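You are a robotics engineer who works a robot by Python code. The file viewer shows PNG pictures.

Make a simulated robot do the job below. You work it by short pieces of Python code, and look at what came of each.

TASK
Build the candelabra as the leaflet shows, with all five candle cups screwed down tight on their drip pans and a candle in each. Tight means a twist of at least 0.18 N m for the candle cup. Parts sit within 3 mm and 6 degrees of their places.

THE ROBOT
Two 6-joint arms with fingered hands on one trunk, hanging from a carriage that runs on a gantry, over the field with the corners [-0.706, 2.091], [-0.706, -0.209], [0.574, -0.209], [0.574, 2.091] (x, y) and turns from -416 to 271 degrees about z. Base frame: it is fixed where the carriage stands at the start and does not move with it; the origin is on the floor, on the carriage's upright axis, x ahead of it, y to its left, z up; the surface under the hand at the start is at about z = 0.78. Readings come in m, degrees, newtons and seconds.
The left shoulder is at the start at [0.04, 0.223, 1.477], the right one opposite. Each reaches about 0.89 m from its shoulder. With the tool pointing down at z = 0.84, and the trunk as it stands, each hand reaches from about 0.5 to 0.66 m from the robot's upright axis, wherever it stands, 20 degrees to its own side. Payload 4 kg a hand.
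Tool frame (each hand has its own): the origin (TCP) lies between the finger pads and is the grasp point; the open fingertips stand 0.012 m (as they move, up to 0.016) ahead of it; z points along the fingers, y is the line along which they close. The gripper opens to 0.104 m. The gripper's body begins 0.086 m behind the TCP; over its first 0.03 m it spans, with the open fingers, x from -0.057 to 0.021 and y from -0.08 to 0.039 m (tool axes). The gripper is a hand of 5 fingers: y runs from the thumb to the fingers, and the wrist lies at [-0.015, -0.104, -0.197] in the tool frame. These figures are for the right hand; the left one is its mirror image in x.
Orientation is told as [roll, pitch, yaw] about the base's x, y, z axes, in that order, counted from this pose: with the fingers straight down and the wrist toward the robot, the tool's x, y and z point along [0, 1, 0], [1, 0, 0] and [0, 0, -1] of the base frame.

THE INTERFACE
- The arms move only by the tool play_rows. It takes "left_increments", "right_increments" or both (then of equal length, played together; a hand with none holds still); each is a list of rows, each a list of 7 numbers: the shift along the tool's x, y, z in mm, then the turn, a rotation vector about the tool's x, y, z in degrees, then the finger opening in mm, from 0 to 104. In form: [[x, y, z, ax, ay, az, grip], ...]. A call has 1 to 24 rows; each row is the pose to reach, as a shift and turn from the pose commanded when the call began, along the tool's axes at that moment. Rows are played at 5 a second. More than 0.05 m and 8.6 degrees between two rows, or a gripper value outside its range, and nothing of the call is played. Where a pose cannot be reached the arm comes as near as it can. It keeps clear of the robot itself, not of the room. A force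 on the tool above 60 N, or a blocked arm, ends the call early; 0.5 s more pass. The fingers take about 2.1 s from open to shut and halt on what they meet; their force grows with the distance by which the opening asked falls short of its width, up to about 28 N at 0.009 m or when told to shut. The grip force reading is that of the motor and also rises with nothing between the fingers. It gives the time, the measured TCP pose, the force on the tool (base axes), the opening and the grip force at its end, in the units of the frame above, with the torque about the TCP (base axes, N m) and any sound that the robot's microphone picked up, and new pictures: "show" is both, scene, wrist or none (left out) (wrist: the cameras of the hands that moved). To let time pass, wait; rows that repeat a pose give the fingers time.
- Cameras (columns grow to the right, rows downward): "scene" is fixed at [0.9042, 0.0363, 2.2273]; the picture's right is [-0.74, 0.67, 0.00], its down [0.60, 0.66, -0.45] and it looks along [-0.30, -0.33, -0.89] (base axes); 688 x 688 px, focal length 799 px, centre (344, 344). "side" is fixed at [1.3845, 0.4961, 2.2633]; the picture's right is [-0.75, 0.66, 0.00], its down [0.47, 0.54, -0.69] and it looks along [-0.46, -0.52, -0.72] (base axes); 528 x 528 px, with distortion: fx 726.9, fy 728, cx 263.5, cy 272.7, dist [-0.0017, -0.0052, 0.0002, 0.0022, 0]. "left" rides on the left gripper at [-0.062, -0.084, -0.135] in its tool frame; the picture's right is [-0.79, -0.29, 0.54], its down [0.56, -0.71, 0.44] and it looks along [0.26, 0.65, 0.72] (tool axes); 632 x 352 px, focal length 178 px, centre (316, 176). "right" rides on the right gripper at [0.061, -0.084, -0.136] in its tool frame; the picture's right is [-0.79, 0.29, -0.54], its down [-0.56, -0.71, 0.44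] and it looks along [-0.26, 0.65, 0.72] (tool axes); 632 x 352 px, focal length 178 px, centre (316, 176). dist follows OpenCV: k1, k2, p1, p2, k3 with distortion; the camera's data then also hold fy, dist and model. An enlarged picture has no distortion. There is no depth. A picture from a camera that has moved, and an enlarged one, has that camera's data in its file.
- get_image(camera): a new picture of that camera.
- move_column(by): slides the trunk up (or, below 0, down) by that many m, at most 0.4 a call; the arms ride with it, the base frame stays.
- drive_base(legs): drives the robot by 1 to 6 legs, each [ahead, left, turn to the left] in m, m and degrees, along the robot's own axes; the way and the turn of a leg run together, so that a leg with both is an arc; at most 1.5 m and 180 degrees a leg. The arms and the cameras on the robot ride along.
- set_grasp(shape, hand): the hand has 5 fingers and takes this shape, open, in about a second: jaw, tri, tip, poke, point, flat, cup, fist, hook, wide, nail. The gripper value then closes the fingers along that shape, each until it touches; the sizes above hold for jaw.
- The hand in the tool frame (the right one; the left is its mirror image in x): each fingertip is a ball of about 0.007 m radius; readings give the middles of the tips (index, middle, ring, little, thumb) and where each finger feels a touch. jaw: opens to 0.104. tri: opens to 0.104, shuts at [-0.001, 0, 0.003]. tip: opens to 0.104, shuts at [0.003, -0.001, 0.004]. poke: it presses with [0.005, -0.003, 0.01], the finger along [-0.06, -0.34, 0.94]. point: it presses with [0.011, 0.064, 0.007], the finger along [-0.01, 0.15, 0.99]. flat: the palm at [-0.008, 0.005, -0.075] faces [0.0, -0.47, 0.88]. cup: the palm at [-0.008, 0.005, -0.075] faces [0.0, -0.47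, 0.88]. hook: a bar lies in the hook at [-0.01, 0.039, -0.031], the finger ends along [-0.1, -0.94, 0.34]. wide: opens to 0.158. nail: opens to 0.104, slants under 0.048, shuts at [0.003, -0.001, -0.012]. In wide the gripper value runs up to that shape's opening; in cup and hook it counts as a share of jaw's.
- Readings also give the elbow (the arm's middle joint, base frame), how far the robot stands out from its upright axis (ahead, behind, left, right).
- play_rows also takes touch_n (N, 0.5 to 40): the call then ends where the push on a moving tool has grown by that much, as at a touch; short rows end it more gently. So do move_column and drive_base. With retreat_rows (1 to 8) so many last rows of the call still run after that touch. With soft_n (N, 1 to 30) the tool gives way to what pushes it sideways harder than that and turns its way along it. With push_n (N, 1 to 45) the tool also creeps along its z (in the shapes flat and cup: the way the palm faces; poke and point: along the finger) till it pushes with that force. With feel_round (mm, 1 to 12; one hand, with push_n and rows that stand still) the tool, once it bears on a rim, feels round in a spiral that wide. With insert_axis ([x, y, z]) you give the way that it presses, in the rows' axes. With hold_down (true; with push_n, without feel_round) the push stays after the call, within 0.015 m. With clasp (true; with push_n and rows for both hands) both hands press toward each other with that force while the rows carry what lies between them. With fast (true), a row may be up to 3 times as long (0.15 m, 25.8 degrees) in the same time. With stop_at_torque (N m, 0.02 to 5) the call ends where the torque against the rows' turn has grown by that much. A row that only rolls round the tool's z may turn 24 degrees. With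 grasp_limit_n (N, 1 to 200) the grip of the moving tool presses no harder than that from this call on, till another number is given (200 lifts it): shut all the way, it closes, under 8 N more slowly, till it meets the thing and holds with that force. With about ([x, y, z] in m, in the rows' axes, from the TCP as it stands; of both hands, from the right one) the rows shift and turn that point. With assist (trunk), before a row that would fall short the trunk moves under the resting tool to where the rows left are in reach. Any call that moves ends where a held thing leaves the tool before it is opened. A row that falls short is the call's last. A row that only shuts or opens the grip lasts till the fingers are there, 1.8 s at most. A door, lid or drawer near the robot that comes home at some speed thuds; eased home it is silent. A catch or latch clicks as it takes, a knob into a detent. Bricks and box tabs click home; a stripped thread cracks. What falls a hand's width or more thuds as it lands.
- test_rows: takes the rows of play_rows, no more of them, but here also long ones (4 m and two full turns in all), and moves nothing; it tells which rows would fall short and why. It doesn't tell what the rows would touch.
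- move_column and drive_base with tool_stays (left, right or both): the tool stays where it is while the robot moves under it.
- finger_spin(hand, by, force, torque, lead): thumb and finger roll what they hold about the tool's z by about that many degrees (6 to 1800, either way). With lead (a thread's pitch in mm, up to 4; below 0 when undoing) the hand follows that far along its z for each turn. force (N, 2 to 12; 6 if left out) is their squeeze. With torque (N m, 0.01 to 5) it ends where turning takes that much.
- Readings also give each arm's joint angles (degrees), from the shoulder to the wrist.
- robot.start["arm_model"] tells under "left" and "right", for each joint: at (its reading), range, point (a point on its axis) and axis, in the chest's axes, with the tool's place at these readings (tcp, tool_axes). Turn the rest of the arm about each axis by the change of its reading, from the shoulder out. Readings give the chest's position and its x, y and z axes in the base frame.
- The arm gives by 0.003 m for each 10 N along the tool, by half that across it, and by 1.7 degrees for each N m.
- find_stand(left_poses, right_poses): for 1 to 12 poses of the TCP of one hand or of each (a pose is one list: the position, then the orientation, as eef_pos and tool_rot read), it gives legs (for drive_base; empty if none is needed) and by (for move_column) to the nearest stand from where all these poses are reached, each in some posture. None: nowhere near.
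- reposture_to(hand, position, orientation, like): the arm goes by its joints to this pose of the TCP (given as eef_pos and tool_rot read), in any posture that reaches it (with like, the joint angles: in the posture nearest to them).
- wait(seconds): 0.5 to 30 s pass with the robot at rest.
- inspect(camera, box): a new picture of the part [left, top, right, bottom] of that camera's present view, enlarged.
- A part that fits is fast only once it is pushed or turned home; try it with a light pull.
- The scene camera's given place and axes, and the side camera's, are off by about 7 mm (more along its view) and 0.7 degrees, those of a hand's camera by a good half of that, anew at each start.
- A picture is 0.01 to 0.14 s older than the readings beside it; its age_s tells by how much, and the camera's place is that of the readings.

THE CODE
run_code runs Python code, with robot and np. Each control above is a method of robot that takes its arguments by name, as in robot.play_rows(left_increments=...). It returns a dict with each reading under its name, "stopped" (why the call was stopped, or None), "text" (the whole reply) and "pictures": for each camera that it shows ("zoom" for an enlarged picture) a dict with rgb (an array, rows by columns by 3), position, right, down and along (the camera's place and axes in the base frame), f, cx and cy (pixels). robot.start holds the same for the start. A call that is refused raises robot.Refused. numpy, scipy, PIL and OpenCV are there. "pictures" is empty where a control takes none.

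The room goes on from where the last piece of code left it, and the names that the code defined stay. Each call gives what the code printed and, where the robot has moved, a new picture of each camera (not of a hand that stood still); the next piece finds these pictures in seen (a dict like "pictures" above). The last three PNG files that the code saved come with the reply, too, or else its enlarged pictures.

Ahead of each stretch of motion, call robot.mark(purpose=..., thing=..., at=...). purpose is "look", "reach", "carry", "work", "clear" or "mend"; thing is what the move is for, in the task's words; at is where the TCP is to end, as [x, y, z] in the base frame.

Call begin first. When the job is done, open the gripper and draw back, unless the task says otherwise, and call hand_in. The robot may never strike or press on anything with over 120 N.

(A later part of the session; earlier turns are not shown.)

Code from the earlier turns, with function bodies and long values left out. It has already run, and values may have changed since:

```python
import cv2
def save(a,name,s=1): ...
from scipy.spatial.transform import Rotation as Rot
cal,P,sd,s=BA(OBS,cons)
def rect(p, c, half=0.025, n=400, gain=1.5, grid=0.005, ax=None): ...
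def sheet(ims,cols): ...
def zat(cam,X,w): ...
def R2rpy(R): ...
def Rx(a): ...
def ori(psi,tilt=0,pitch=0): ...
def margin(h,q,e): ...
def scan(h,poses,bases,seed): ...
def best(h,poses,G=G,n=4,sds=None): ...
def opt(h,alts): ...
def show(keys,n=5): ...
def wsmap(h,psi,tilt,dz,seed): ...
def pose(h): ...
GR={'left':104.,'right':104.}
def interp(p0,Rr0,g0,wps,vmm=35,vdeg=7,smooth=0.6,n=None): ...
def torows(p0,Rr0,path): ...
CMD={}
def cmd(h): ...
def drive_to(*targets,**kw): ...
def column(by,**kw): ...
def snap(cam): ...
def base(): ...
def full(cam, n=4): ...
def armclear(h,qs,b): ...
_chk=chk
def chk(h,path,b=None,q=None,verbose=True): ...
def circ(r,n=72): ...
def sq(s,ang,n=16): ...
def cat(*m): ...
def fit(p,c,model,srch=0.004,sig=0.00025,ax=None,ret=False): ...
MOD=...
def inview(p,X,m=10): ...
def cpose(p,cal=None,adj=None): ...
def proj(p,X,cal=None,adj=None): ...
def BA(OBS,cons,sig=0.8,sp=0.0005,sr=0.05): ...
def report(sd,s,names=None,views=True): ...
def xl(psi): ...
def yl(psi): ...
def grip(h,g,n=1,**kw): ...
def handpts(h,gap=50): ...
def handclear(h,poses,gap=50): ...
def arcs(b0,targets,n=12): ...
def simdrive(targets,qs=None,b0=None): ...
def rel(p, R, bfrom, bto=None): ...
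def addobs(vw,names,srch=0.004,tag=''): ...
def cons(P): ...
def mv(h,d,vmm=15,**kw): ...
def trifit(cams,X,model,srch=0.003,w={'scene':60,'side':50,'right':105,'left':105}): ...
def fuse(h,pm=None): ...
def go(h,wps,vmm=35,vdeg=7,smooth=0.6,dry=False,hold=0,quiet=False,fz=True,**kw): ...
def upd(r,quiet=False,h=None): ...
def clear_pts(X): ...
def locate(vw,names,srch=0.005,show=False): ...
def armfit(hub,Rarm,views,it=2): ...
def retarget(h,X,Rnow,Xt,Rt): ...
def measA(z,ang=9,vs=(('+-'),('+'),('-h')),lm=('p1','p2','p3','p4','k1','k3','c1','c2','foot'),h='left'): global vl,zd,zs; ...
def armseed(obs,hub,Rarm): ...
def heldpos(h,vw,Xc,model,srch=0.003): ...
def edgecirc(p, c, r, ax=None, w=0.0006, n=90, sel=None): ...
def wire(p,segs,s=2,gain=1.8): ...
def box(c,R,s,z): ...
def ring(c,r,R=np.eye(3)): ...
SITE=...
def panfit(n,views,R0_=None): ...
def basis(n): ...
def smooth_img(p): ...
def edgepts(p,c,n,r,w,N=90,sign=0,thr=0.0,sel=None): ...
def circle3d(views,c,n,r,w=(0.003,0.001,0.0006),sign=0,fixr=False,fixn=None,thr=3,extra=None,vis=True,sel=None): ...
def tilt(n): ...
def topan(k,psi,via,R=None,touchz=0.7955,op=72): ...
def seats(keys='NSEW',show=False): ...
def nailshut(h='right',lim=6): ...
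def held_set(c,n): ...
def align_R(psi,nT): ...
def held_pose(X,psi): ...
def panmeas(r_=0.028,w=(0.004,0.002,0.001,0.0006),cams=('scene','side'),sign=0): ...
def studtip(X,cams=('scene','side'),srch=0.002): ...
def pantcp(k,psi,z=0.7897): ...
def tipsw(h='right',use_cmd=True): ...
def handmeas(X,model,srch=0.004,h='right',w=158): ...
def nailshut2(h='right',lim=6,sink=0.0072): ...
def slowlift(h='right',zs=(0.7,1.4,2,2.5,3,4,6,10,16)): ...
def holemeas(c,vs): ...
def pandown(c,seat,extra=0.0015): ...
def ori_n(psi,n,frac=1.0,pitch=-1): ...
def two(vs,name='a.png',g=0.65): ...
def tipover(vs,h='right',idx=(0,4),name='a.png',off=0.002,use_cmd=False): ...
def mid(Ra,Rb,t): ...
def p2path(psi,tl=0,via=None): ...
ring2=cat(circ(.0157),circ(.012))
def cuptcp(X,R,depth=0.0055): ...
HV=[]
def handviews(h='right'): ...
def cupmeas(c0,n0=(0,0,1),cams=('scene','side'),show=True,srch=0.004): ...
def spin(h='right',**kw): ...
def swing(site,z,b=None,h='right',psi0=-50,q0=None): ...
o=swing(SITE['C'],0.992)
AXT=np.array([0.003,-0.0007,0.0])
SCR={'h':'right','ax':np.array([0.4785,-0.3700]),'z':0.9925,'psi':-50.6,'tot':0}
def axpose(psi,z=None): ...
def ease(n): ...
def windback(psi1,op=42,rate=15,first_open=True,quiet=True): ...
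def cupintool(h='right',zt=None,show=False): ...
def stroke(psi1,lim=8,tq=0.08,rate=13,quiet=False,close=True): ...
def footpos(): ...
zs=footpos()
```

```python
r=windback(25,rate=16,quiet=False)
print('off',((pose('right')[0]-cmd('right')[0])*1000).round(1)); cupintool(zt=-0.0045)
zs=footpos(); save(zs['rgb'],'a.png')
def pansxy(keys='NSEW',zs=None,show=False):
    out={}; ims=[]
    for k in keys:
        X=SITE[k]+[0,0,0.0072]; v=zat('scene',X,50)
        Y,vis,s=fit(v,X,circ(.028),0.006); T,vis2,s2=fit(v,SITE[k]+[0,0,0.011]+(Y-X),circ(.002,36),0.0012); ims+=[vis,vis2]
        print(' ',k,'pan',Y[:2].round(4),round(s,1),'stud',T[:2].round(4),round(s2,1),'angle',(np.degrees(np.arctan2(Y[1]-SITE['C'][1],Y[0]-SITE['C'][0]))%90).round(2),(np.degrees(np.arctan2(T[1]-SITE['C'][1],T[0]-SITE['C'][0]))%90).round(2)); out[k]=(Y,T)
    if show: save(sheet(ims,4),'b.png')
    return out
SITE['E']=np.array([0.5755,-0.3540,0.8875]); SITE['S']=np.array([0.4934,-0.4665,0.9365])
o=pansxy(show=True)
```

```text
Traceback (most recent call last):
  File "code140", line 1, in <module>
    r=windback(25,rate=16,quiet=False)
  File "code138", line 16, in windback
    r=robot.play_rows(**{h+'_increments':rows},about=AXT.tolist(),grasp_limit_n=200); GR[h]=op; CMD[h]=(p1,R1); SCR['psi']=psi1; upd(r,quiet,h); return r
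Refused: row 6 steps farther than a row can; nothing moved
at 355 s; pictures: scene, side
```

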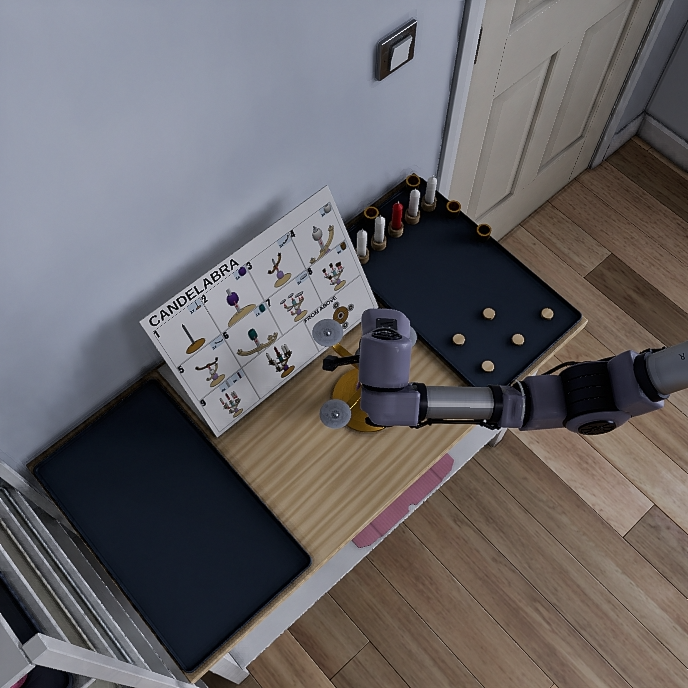

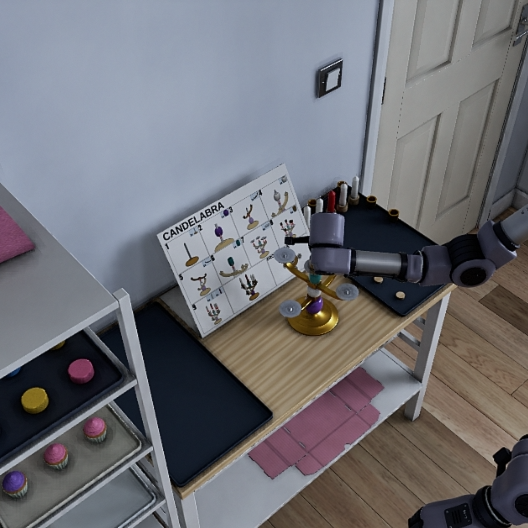

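```python
r=windback(25,rate=15,quiet=False)
print('off',((pose('right')[0]-cmd('right')[0])*1000).round(1)); cupintool(zt=-0.0045)
zs=footpos(); save(zs['rgb'],'a.png')
def pansxy(keys='NSEW',zs=None,show=False):
    out={}; ims=[]
    for k in keys:
        X=SITE[k]+[0,0,0.0072]; v=zat('scene',X,50)
        Y,vis,s=fit(v,X,circ(.028),0.006); T,vis2,s2=fit(v,SITE[k]+[0,0,0.011]+(Y-X),circ(.002,36),0.0012); ims+=[vis,vis2]
        print(' ',k,'pan',Y[:2].round(4),round(s,1),'stud',T[:2].round(4),round(s2,1),'angle',(np.degrees(np.arctan2(Y[1]-SITE['C'][1],Y[0]-SITE['C'][0]))%90).round(2),(np.degrees(np.arctan2(T[1]-SITE['C'][1],T[0]-SITE['C'][0]))%90).round(2)); out[k]=(Y,T)
    if show: save(sheet(ims,4),'b.png')
    return out
SITE['E']=np.array([0.5755,-0.3540,0.8875]); SITE['S']=np.array([0.4934,-0.4665,0.9365])
o=pansxy(show=True)
```

```text
t 359.3 stop: None base [  0.279   0.289 -39.913   1.399]
  right [0.4811, -0.3709, 0.9919] [-0.2, -0.1, 25.4] F [-0.6, 0.3, -0.5] M [0.01, 0.0, -0.02] gap 0.0426 0.1 q [35.4, 25.1, 0.0, 69.6, 56.8, -93.9, -67.6]
off [ 0.7  1.5 -0.2]
 cup in tool [ 3.3 -3.6 -4.5] score 3.0 3d [ 2.2 -2.1 -2.3]
 foot shift [-0.06 -0.06  0.  ] 3.3
  N pan [ 0.4643 -0.2722] 4.1 stud [ 0.4647 -0.271 ] 2.3 angle 8.25 7.93
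  S pan [ 0.4931 -0.4658] 3.0 stud [ 0.4933 -0.466 ] 2.9 angle 8.66 8.79
  E pan [ 0.5745 -0.3549] 3.5 stud [ 0.5752 -0.3534] 2.0 angle 9.05 9.85
  W pan [ 0.381 -0.386] 4.1 stud [ 0.382  -0.3853] 2.4 angle 9.2 8.88
at 359 s; pictures: scene, right, side, a.png, b.png
```

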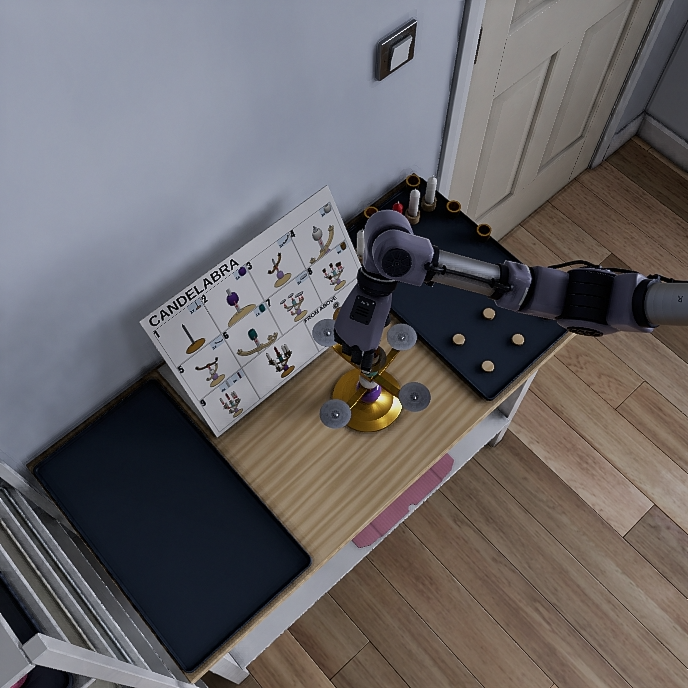

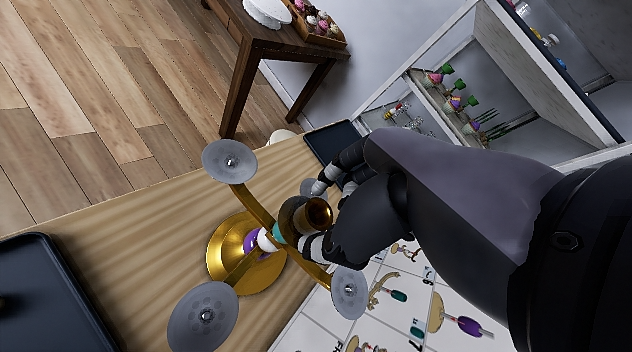

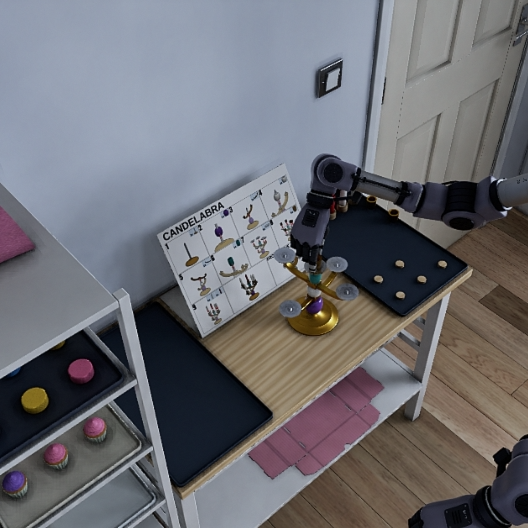

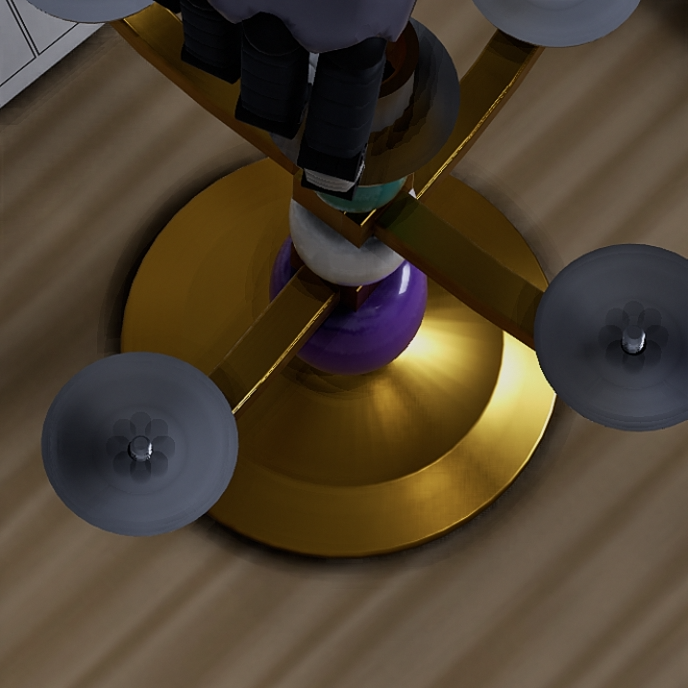

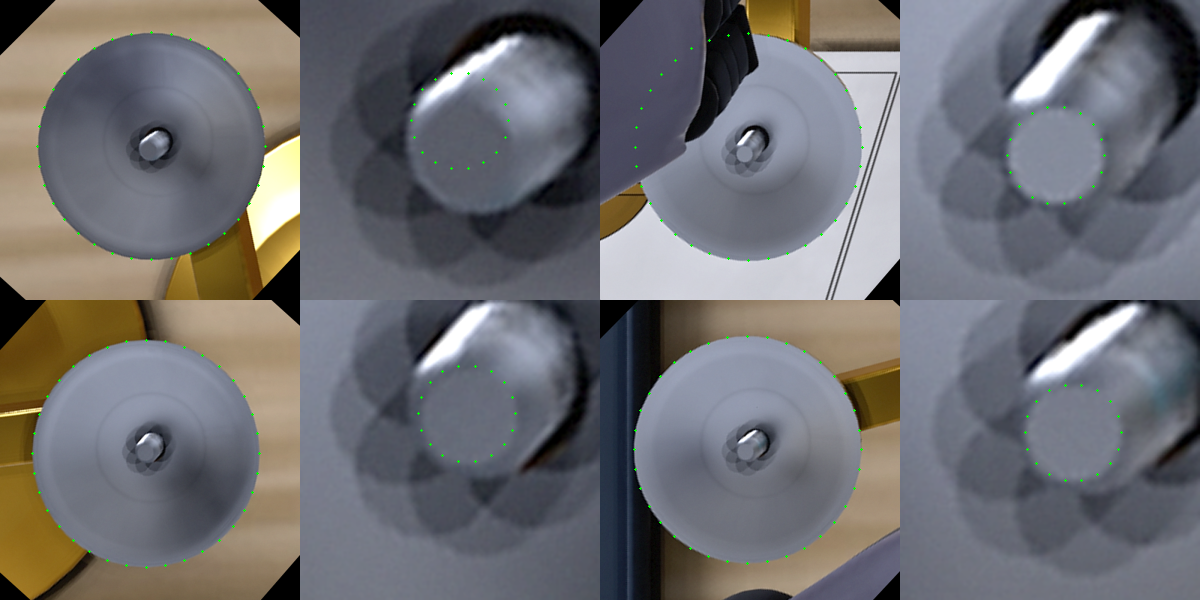

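```python
a=HV[-2]; print(a['pose'][0],R2rpy(a['pose'][1]))
b=handviews(); print(b['pose'][0])
ims=[]
for i in range(2):
    X=np.array([0.4785,-0.37,1.02]); va,vb=a['v'][i],b['v'][i]; Rc_=cpose(va)[1]; ax=(Rc_[:,0],-Rc_[:,1])
    ia=rect(va,X,0.08,600,grid=0,ax=ax).mean(2); ib=rect(vb,X,0.08,600,grid=0,ax=ax).mean(2)
    ims.append(np.stack([ia,ib,ib],-1))
save(np.hstack(ims),'a.png'); cupintool(zt=-0.0045,show=True)
g=robot.get_image(camera='right')['pictures']['right']; print({k:v for k,v in g.items() if k!='rgb'})
```

```text
[ 0.4806 -0.3714  0.9917] [-0.2 -0.2 25.3]
[ 0.4811 -0.3709  0.9919]
 cup in tool [ 3.3 -3.6 -4.5] score 3.0 3d [ 2.2 -2.1 -2.3]
{'position': array([ 0.3773, -0.3513,  1.1254]), 'right': array([ 0.597 , -0.5885,  0.5452]), 'down': array([-0.397 , -0.8072, -0.4368]), 'along': array([ 0.6971,  0.0443, -0.7156]), 'f': 177.5, 'cx': 316.0, 'cy': 176.0, 'age_s': 0.114}
at 359 s; pictures: a.png, c.png
```

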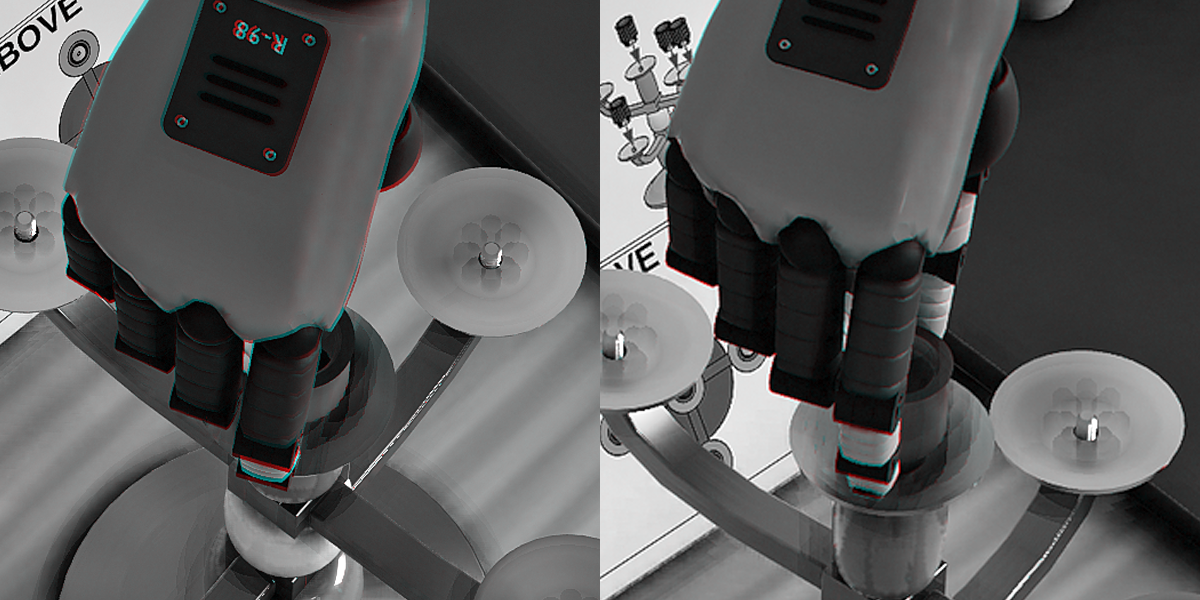

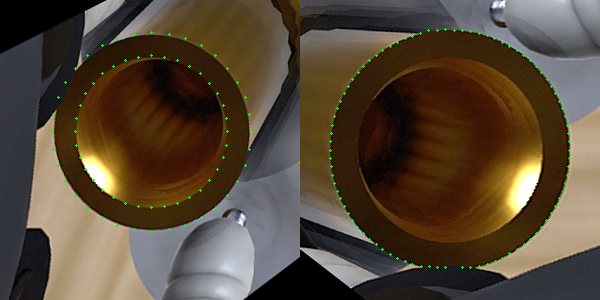

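```python
for i in range(6):
    r=stroke(-135,quiet=True); print('   F',r['right_force'],'M',r['right_moment'],r['right_grasp_force'],r['stopped'],r.get('sound'))
    if r['stopped']: break
    r=windback(25,rate=15)
    o=pansxy('NW')
upd(r,h='right'); print(SCR); print(r['text'][-400:])
zs=footpos(); save(zs['rgb'],'c.png'); o=pansxy()
```

```text
turned 160 total 320
   F [-0.8, -0.8, -0.6] M [-0.04, -0.04, 0.04] 3.7 None None
  N pan [ 0.4643 -0.2722] 4.2 stud [ 0.4647 -0.2711] 2.4 angle 8.25 7.95
  W pan [ 0.381 -0.386] 4.1 stud [ 0.382  -0.3853] 2.3 angle 9.2 8.86
  turned 146.7 total 467
   F [-0.6, -2.0, -0.9] M [-0.01, -0.03, 0.12] 8.1 stopped in row 13 (right hand): the torque grew by the amount asked; the commanded pose is now the measured one None
t 371.5 stop: stopped in row 13 (right hand): the torque grew by the amount asked; the commanded pose is now the measured one base [  0.279   0.288 -39.909   1.399]
  right [0.4747, -0.368, 0.9911] [0.4, -0.3, -121.7] F [-0.6, -2.0, -0.9] M [-0.01, -0.03, 0.12] gap 0.0242 8.1 q [30.2, 0.5, 0.0, 71.6, -36.4, -94.1, 76.6]
  extra {'right_touch': [[0.0067, 0.0131, 0.0044], None, None, None, [0.0005, -0.0151, 0.0027]]}
{'h': 'right', 'ax': array([ 0.4785, -0.37  ]), 'z': 0.9912036111111111, 'psi': -121.69999999999996, 'tot': 466.69999999999993}
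 tool's z of: [70.0, -190.0]
trunk travel left (down, up): [-0.652, 0.148]
robot x, y, heading: [0.2779, 0.2874, -39.9]
stands out: [0.634, 0.094, 0.517, 0.424]
chest position: [0.2793, 0.2885, 1.3993]
chest axes: [[0.7671, -0.6416, 0.0002], [0.6416, 0.7671, 0.0], [-0.0001, 0.0002, 1.0]]
stopped in row 13 (right hand): the torque grew by the amount asked; the commanded pose is now the measured one
 foot shift [0.94 0.23 0.  ] 2.0
  N pan [ 0.468  -0.2673] 0.9 stud [ 0.4679 -0.2678] 0.6 angle 5.84 5.93
  S pan [ 0.4929 -0.4659] 3.9 stud [ 0.4932 -0.466 ] 3.0 angle 8.56 8.74
  E pan [ 0.5745 -0.3549] 3.7 stud [ 0.5754 -0.3537] 2.6 angle 9.05 9.66
  W pan [ 0.3809 -0.3862] 1.0 stud [ 0.3799 -0.3848] 1.2 angle 9.32 8.42
at 372 s; pictures: scene, right, side, c.png
```

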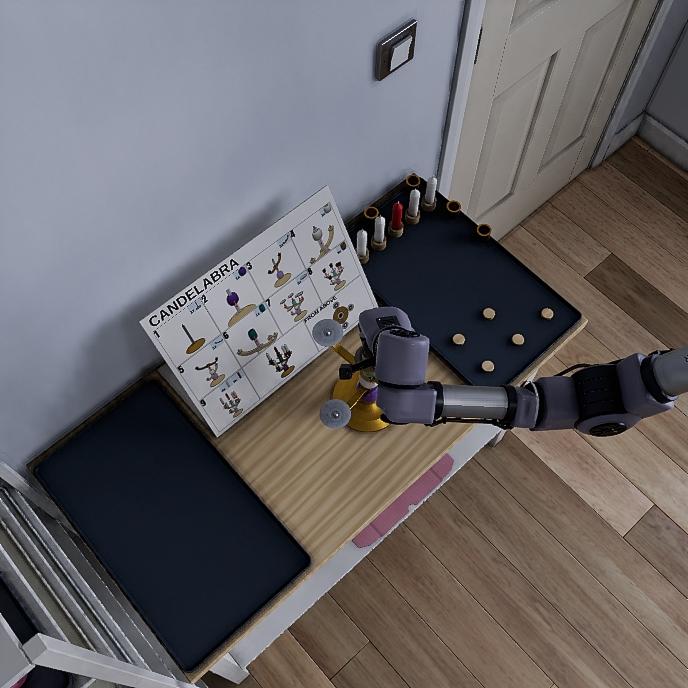

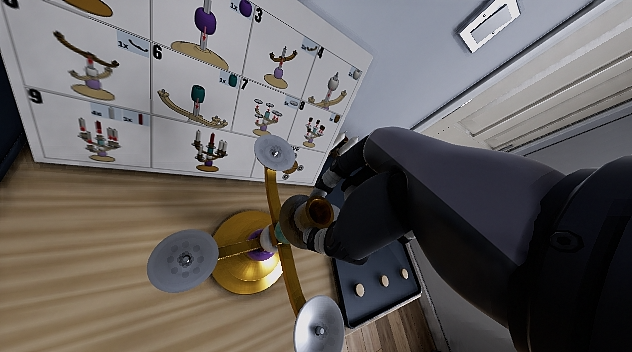

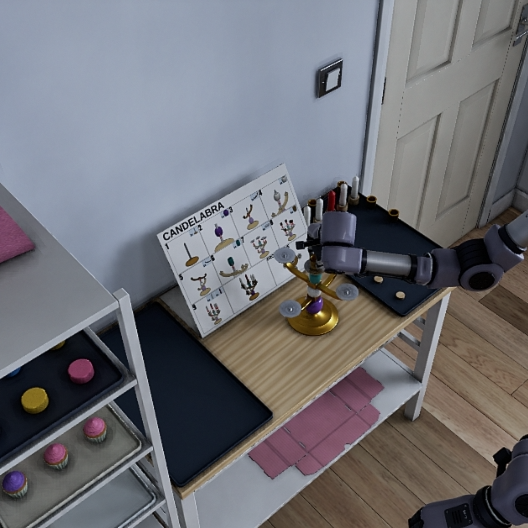

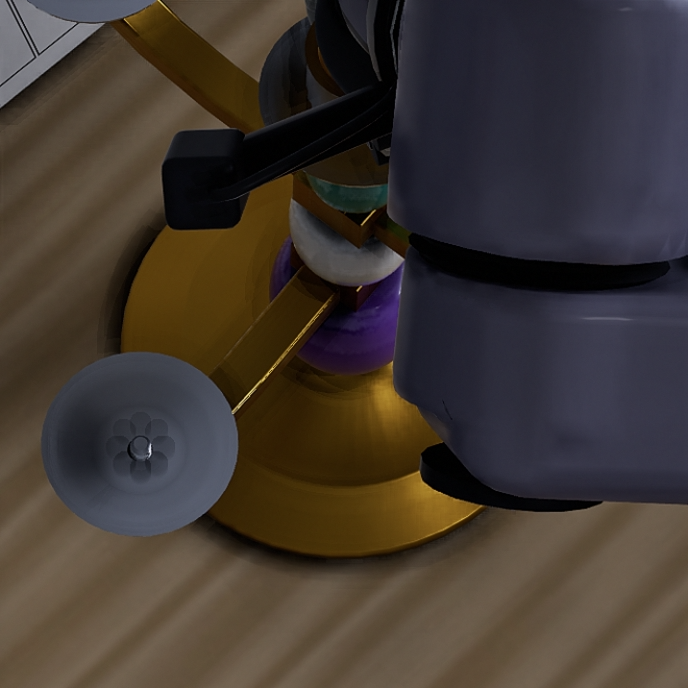

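```python
def tighten(dpsi,tq,lim=24,step=3.0,hold=0):
    h=SCR['h']; n=int(np.ceil(dpsi/step)); psi0=SCR['psi']
    rows=[[0,0,0,0,0,0,0]]+[[0,0,0,0,0,float(dpsi*(i+1)/n),0] for i in range(n)]
    r=robot.play_rows(**{h+'_increments':rows},about=AXT.tolist(),grasp_limit_n=lim,stop_at_torque=tq); GR[h]=0; upd(r,False,h); CMD.pop(h,None)
    psi1=float(R2rpy(pose(h)[1])[2]); psi1+=360*round((psi0-psi1)/360); SCR['tot']+=psi0-psi1; SCR['psi']=psi1
    print('  turned',round(psi0-psi1,1),'total',round(SCR['tot']),[l for l in r['text'].split('\n') if not l.startswith(('left','right','time','trunk','robot x','stands','chest'))]); return r
r=tighten(24,0.15)
o=pansxy('SE')
```

```text
t 373.8 stop: None base [  0.279   0.288 -39.905   1.399]
  right [0.4754, -0.3677, 0.99] [0.7, -0.1, -145.4] F [1.9, -2.9, 0.0] M [-0.03, -0.02, 0.21] gap 0.0199 24.3 q [38.2, 0.0, 0.0, 58.0, -36.9, -103.8, 99.2]
  extra {'right_touch': [[0.006, 0.0128, 0.0039], None, None, None, [-0.0004, -0.0157, 0.0023]]}
  turned 23.7 total 490 []
  S pan [ 0.4928 -0.4659] 3.9 stud [ 0.4932 -0.466 ] 3.0 angle 8.52 8.7
  E pan [ 0.5746 -0.3549] 3.5 stud [ 0.5753 -0.3536] 2.3 angle 9.02 9.75
at 374 s; pictures: scene, right, side, 1159_zoom.png, 1161_zoom.png
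```

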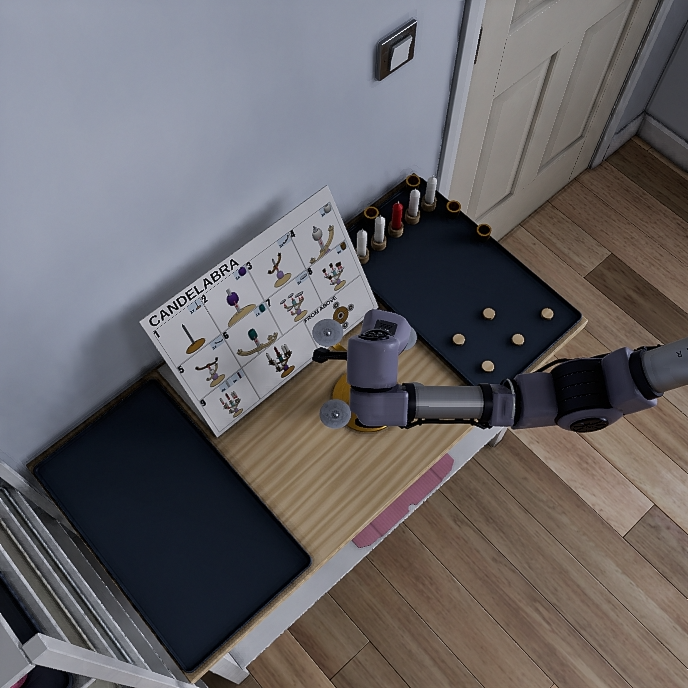

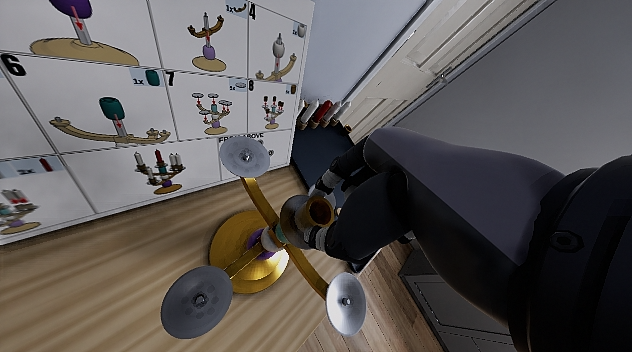

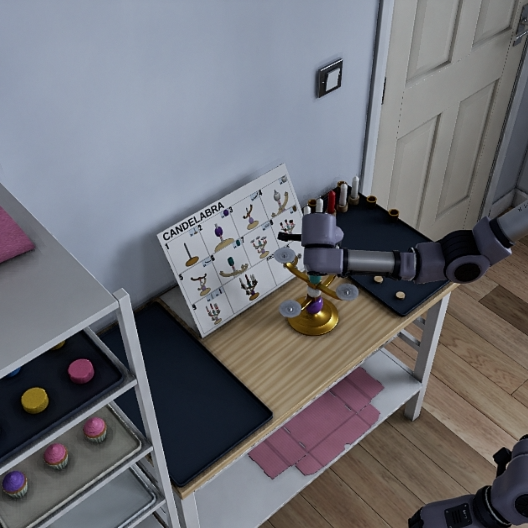

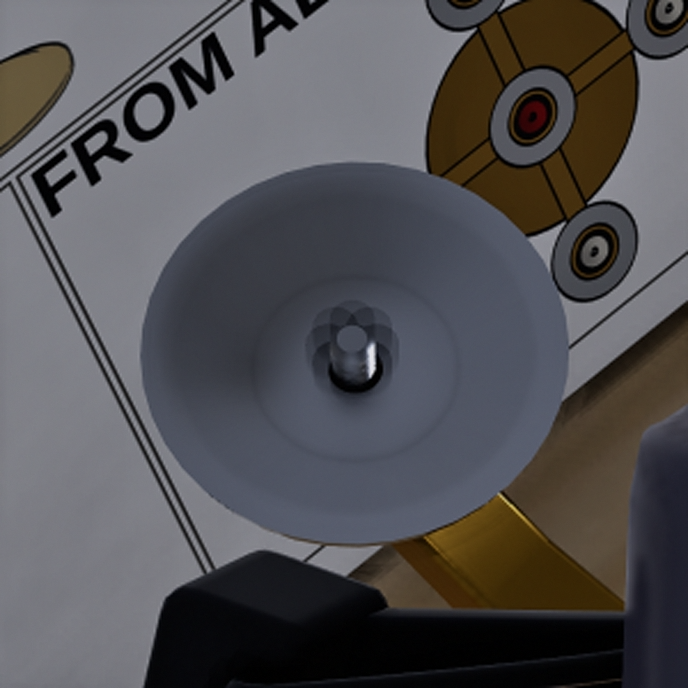

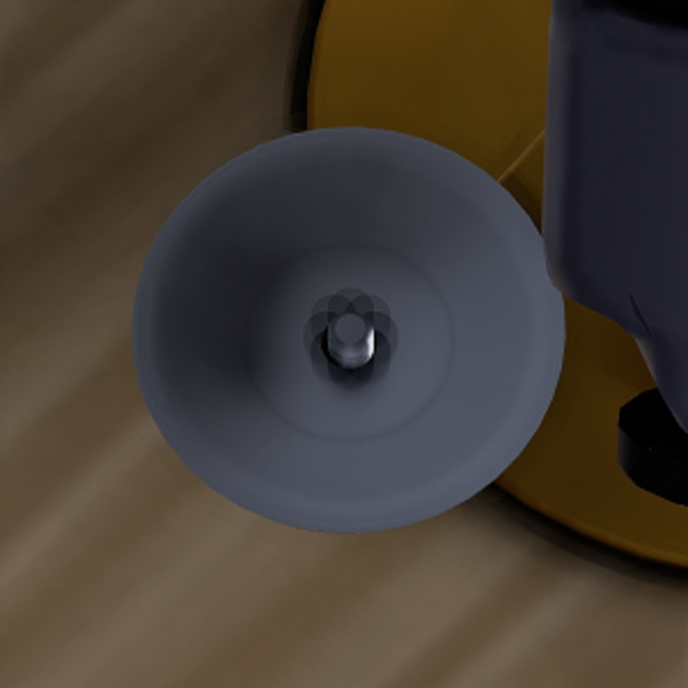

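```python
def tighten(dpsi,tq,lim=24,step=3.0,hold=3,close=True):
    h=SCR['h']; n=int(np.ceil(dpsi/step)); psi0=SCR['psi']
    rows=([[0,0,0,0,0,0,0]] if close else [])+[[0,0,0,0,0,float(dpsi*(i+1)/n),0] for i in range(n)]; rows+=[rows[-1]]*hold
    r=robot.play_rows(**{h+'_increments':rows[:24]},about=AXT.tolist(),grasp_limit_n=lim,stop_at_torque=tq); GR[h]=0; upd(r,False,h); CMD.pop(h,None)
    psi1=float(R2rpy(pose(h)[1])[2]); psi1+=360*round((psi0-psi1)/360); SCR['tot']+=psi0-psi1; SCR['psi']=psi1
    print('  turned',round(psi0-psi1,1),'total',round(SCR['tot']),[l for l in r['text'].split('\n') if 'mean' in l or not l.startswith(('left','right','time','trunk','robot x','stands','chest'))]); return r
r=tighten(15,0.09,close=False)
o=pansxy('SE',show=True)
```

```text
t 375.9 stop: None base [  0.279   0.289 -39.909   1.399]
  right [0.475, -0.369, 0.9907] [0.4, 0.1, -160.4] F [-0.4, -0.85, 0.28] M [-0.08, 0.05, 0.24] gap 0.02 23.6 q [44.4, 0.4, 0.0, 47.5, -33.1, -108.9, 114.0]
  extra {'right_touch': [[0.006, 0.0125, 0.0044], None, None, None, [0.0003, -0.0152, 0.0022]]}
  turned 15.0 total 505 ['left_mean force: [0.13, 0.09, -0.22]', 'right_mean force: [-0.4, -0.85, 0.28]']
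  S pan [ 0.4928 -0.4658] 2.4 stud [ 0.493 -0.466] 2.9 angle 8.5 8.63
  E pan [ 0.5746 -0.355 ] 1.9 stud [ 0.5754 -0.3538] 2.3 angle 8.99 9.61
at 376 s; pictures: scene, right, side, b.png
```

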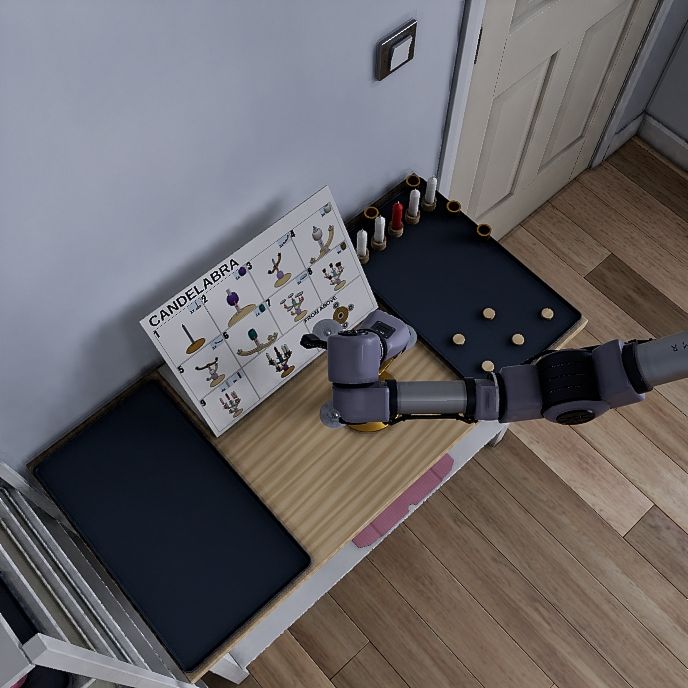

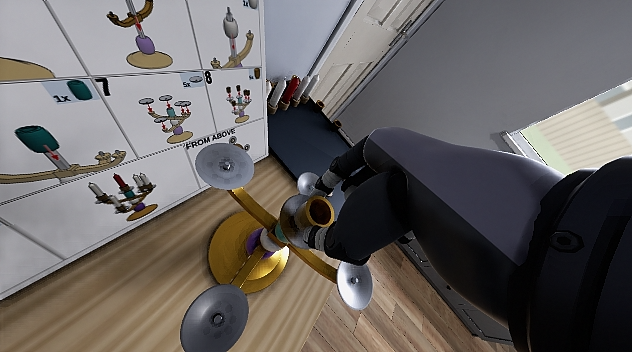

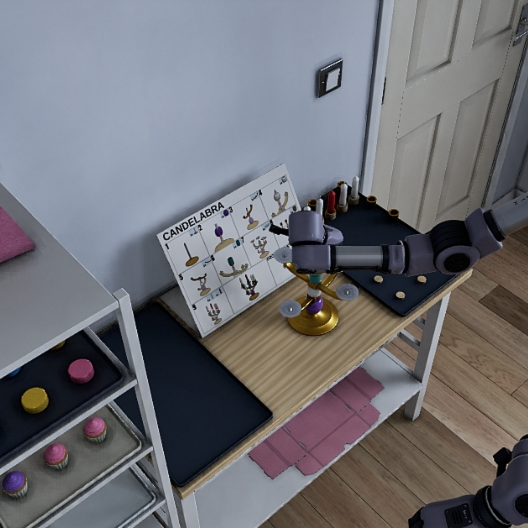

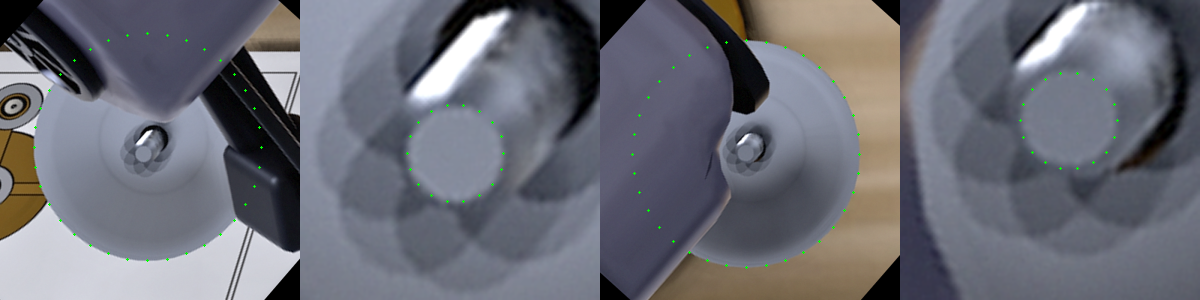

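```python
r=tighten(8,0.08,close=False,hold=2)
o=pansxy('S',show=True)
```

```text
t 377.0 stop: None base [  0.279   0.288 -39.913   1.399]
  right [0.4753, -0.3686, 0.9908] [0.5, -0.1, -168.5] F [-1.6, -1.29, 0.59] M [-0.02, 0.04, 0.31] gap 0.02 24.5 q [47.9, 0.7, 0.0, 41.2, -30.4, -110.7, 122.6]
  extra {'right_touch': [[0.0061, 0.0131, 0.0044], None, None, None, [0.001, -0.0148, 0.0014]]}
  turned 8.1 total 514 ['left_mean force: [-0.5, 0.0, 0.17]', 'right_mean force: [-1.6, -1.29, 0.59]']
  S pan [ 0.4927 -0.4658] 2.2 stud [ 0.4912 -0.4654] 2.2 angle 8.47 7.62
at 377 s; pictures: scene, right, side, b.png
```

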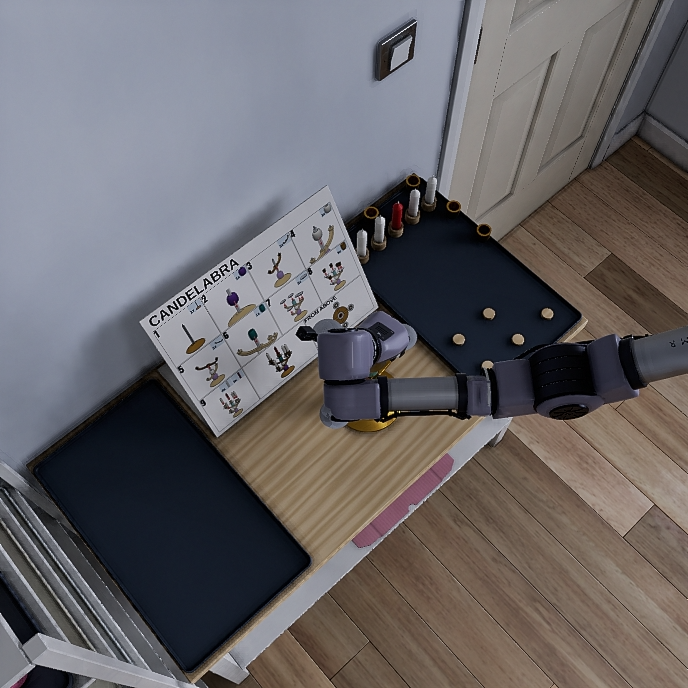

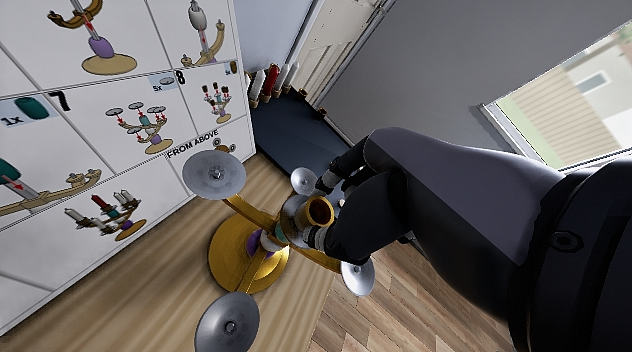

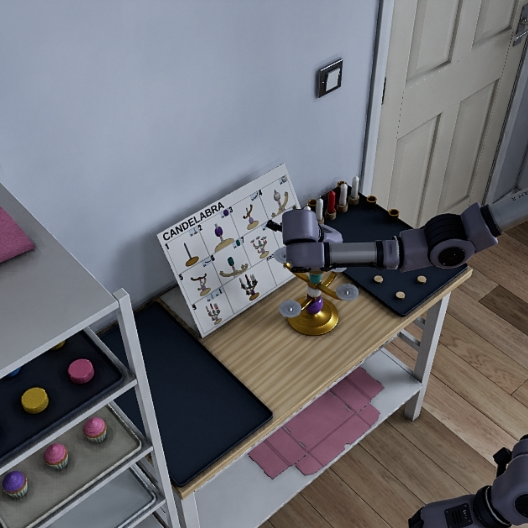

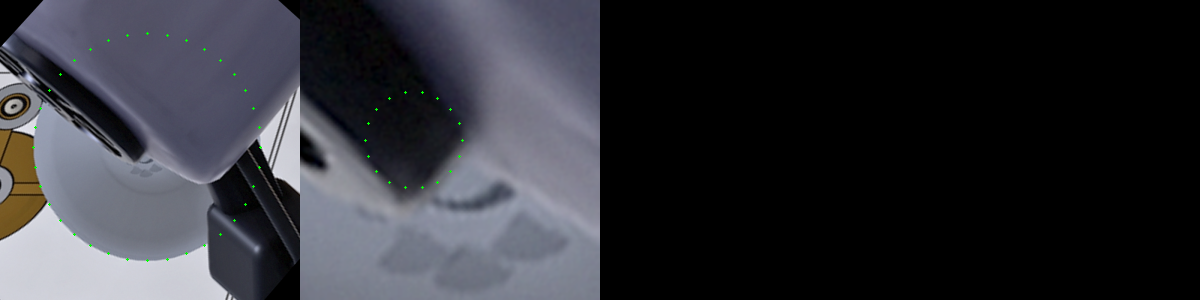

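```python
def toolview(o,i,half=0.085,n=680,ctr=(0,0,-0.055)):
    p,Rm=o['pose']; v=o['v'][i]; X=p+Rm@np.array(ctr)-[0,0,0.001]; Rc_=cpose(v)[1]; ax=(Rc_[:,0],-Rc_[:,1])
    im=rect(v,X,half,n,grid=0,ax=ax,gain=1.7)
    def pr(T):
        Wp=p-[0,0,0.001]+np.atleast_2d(T)@Rm.T; pos=cpose(v)[0]; d=Wp-pos; nn=Rc_[:,2]; Q=pos+d*(((X-pos)@nn)/(d@nn))[:,None]
        return np.c_[n/2+(Q-X)@ax[0]/half*n/2,n/2-(Q-X)@ax[1]/half*n/2]
    def rayT(u,v_):
        Q=X+ax[0]*(u-n/2)*half/(n/2)-ax[1]*(v_-n/2)*half/(n/2); pos=cpose(v)[0]; d=Q-pos
        return Rm.T@(pos-p+[0,0,0.001]),Rm.T@d/np.linalg.norm(d)
    return im,pr,rayT
TV={}
for k in (0,2,3,4):
    for i in (0,1): TV[k,i]=toolview(HV[k],i)
def gridim(im):
    im=im.copy()
    for x in range(0,680,50):
        cv2.putText(im,str(x),(x,10),0,0.35,(255,255,0)); cv2.putText(im,str(x),(0,x+4),0,0.35,(255,255,0))
        for y in range(0,680,50): cv2.circle(im,(x,y),1,(255,255,0),-1)
    return im
save(np.hstack([gridim(TV[2,0][0]),gridim(TV[2,1][0])]),'a.png'); save(np.hstack([gridim(TV[3,0][0]),gridim(TV[3,1][0])]),'b.png'); save(np.hstack([gridim(TV[0,1][0]),gridim(TV[4,1][0])]),'c.png')
print([(h['gap'],R2rpy(h['pose'][1])[2].round()) for h in HV])
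```

```text
[(0.0509, np.float64(-88.0)), (0.0235, np.float64(-88.0)), (0.0239, np.float64(-50.0)), (0.0398, np.float64(25.0)), (0.0223, np.float64(-135.0)), (0.0426, np.float64(25.0))]
at 377 s; pictures: a.png, b.png, c.png
```

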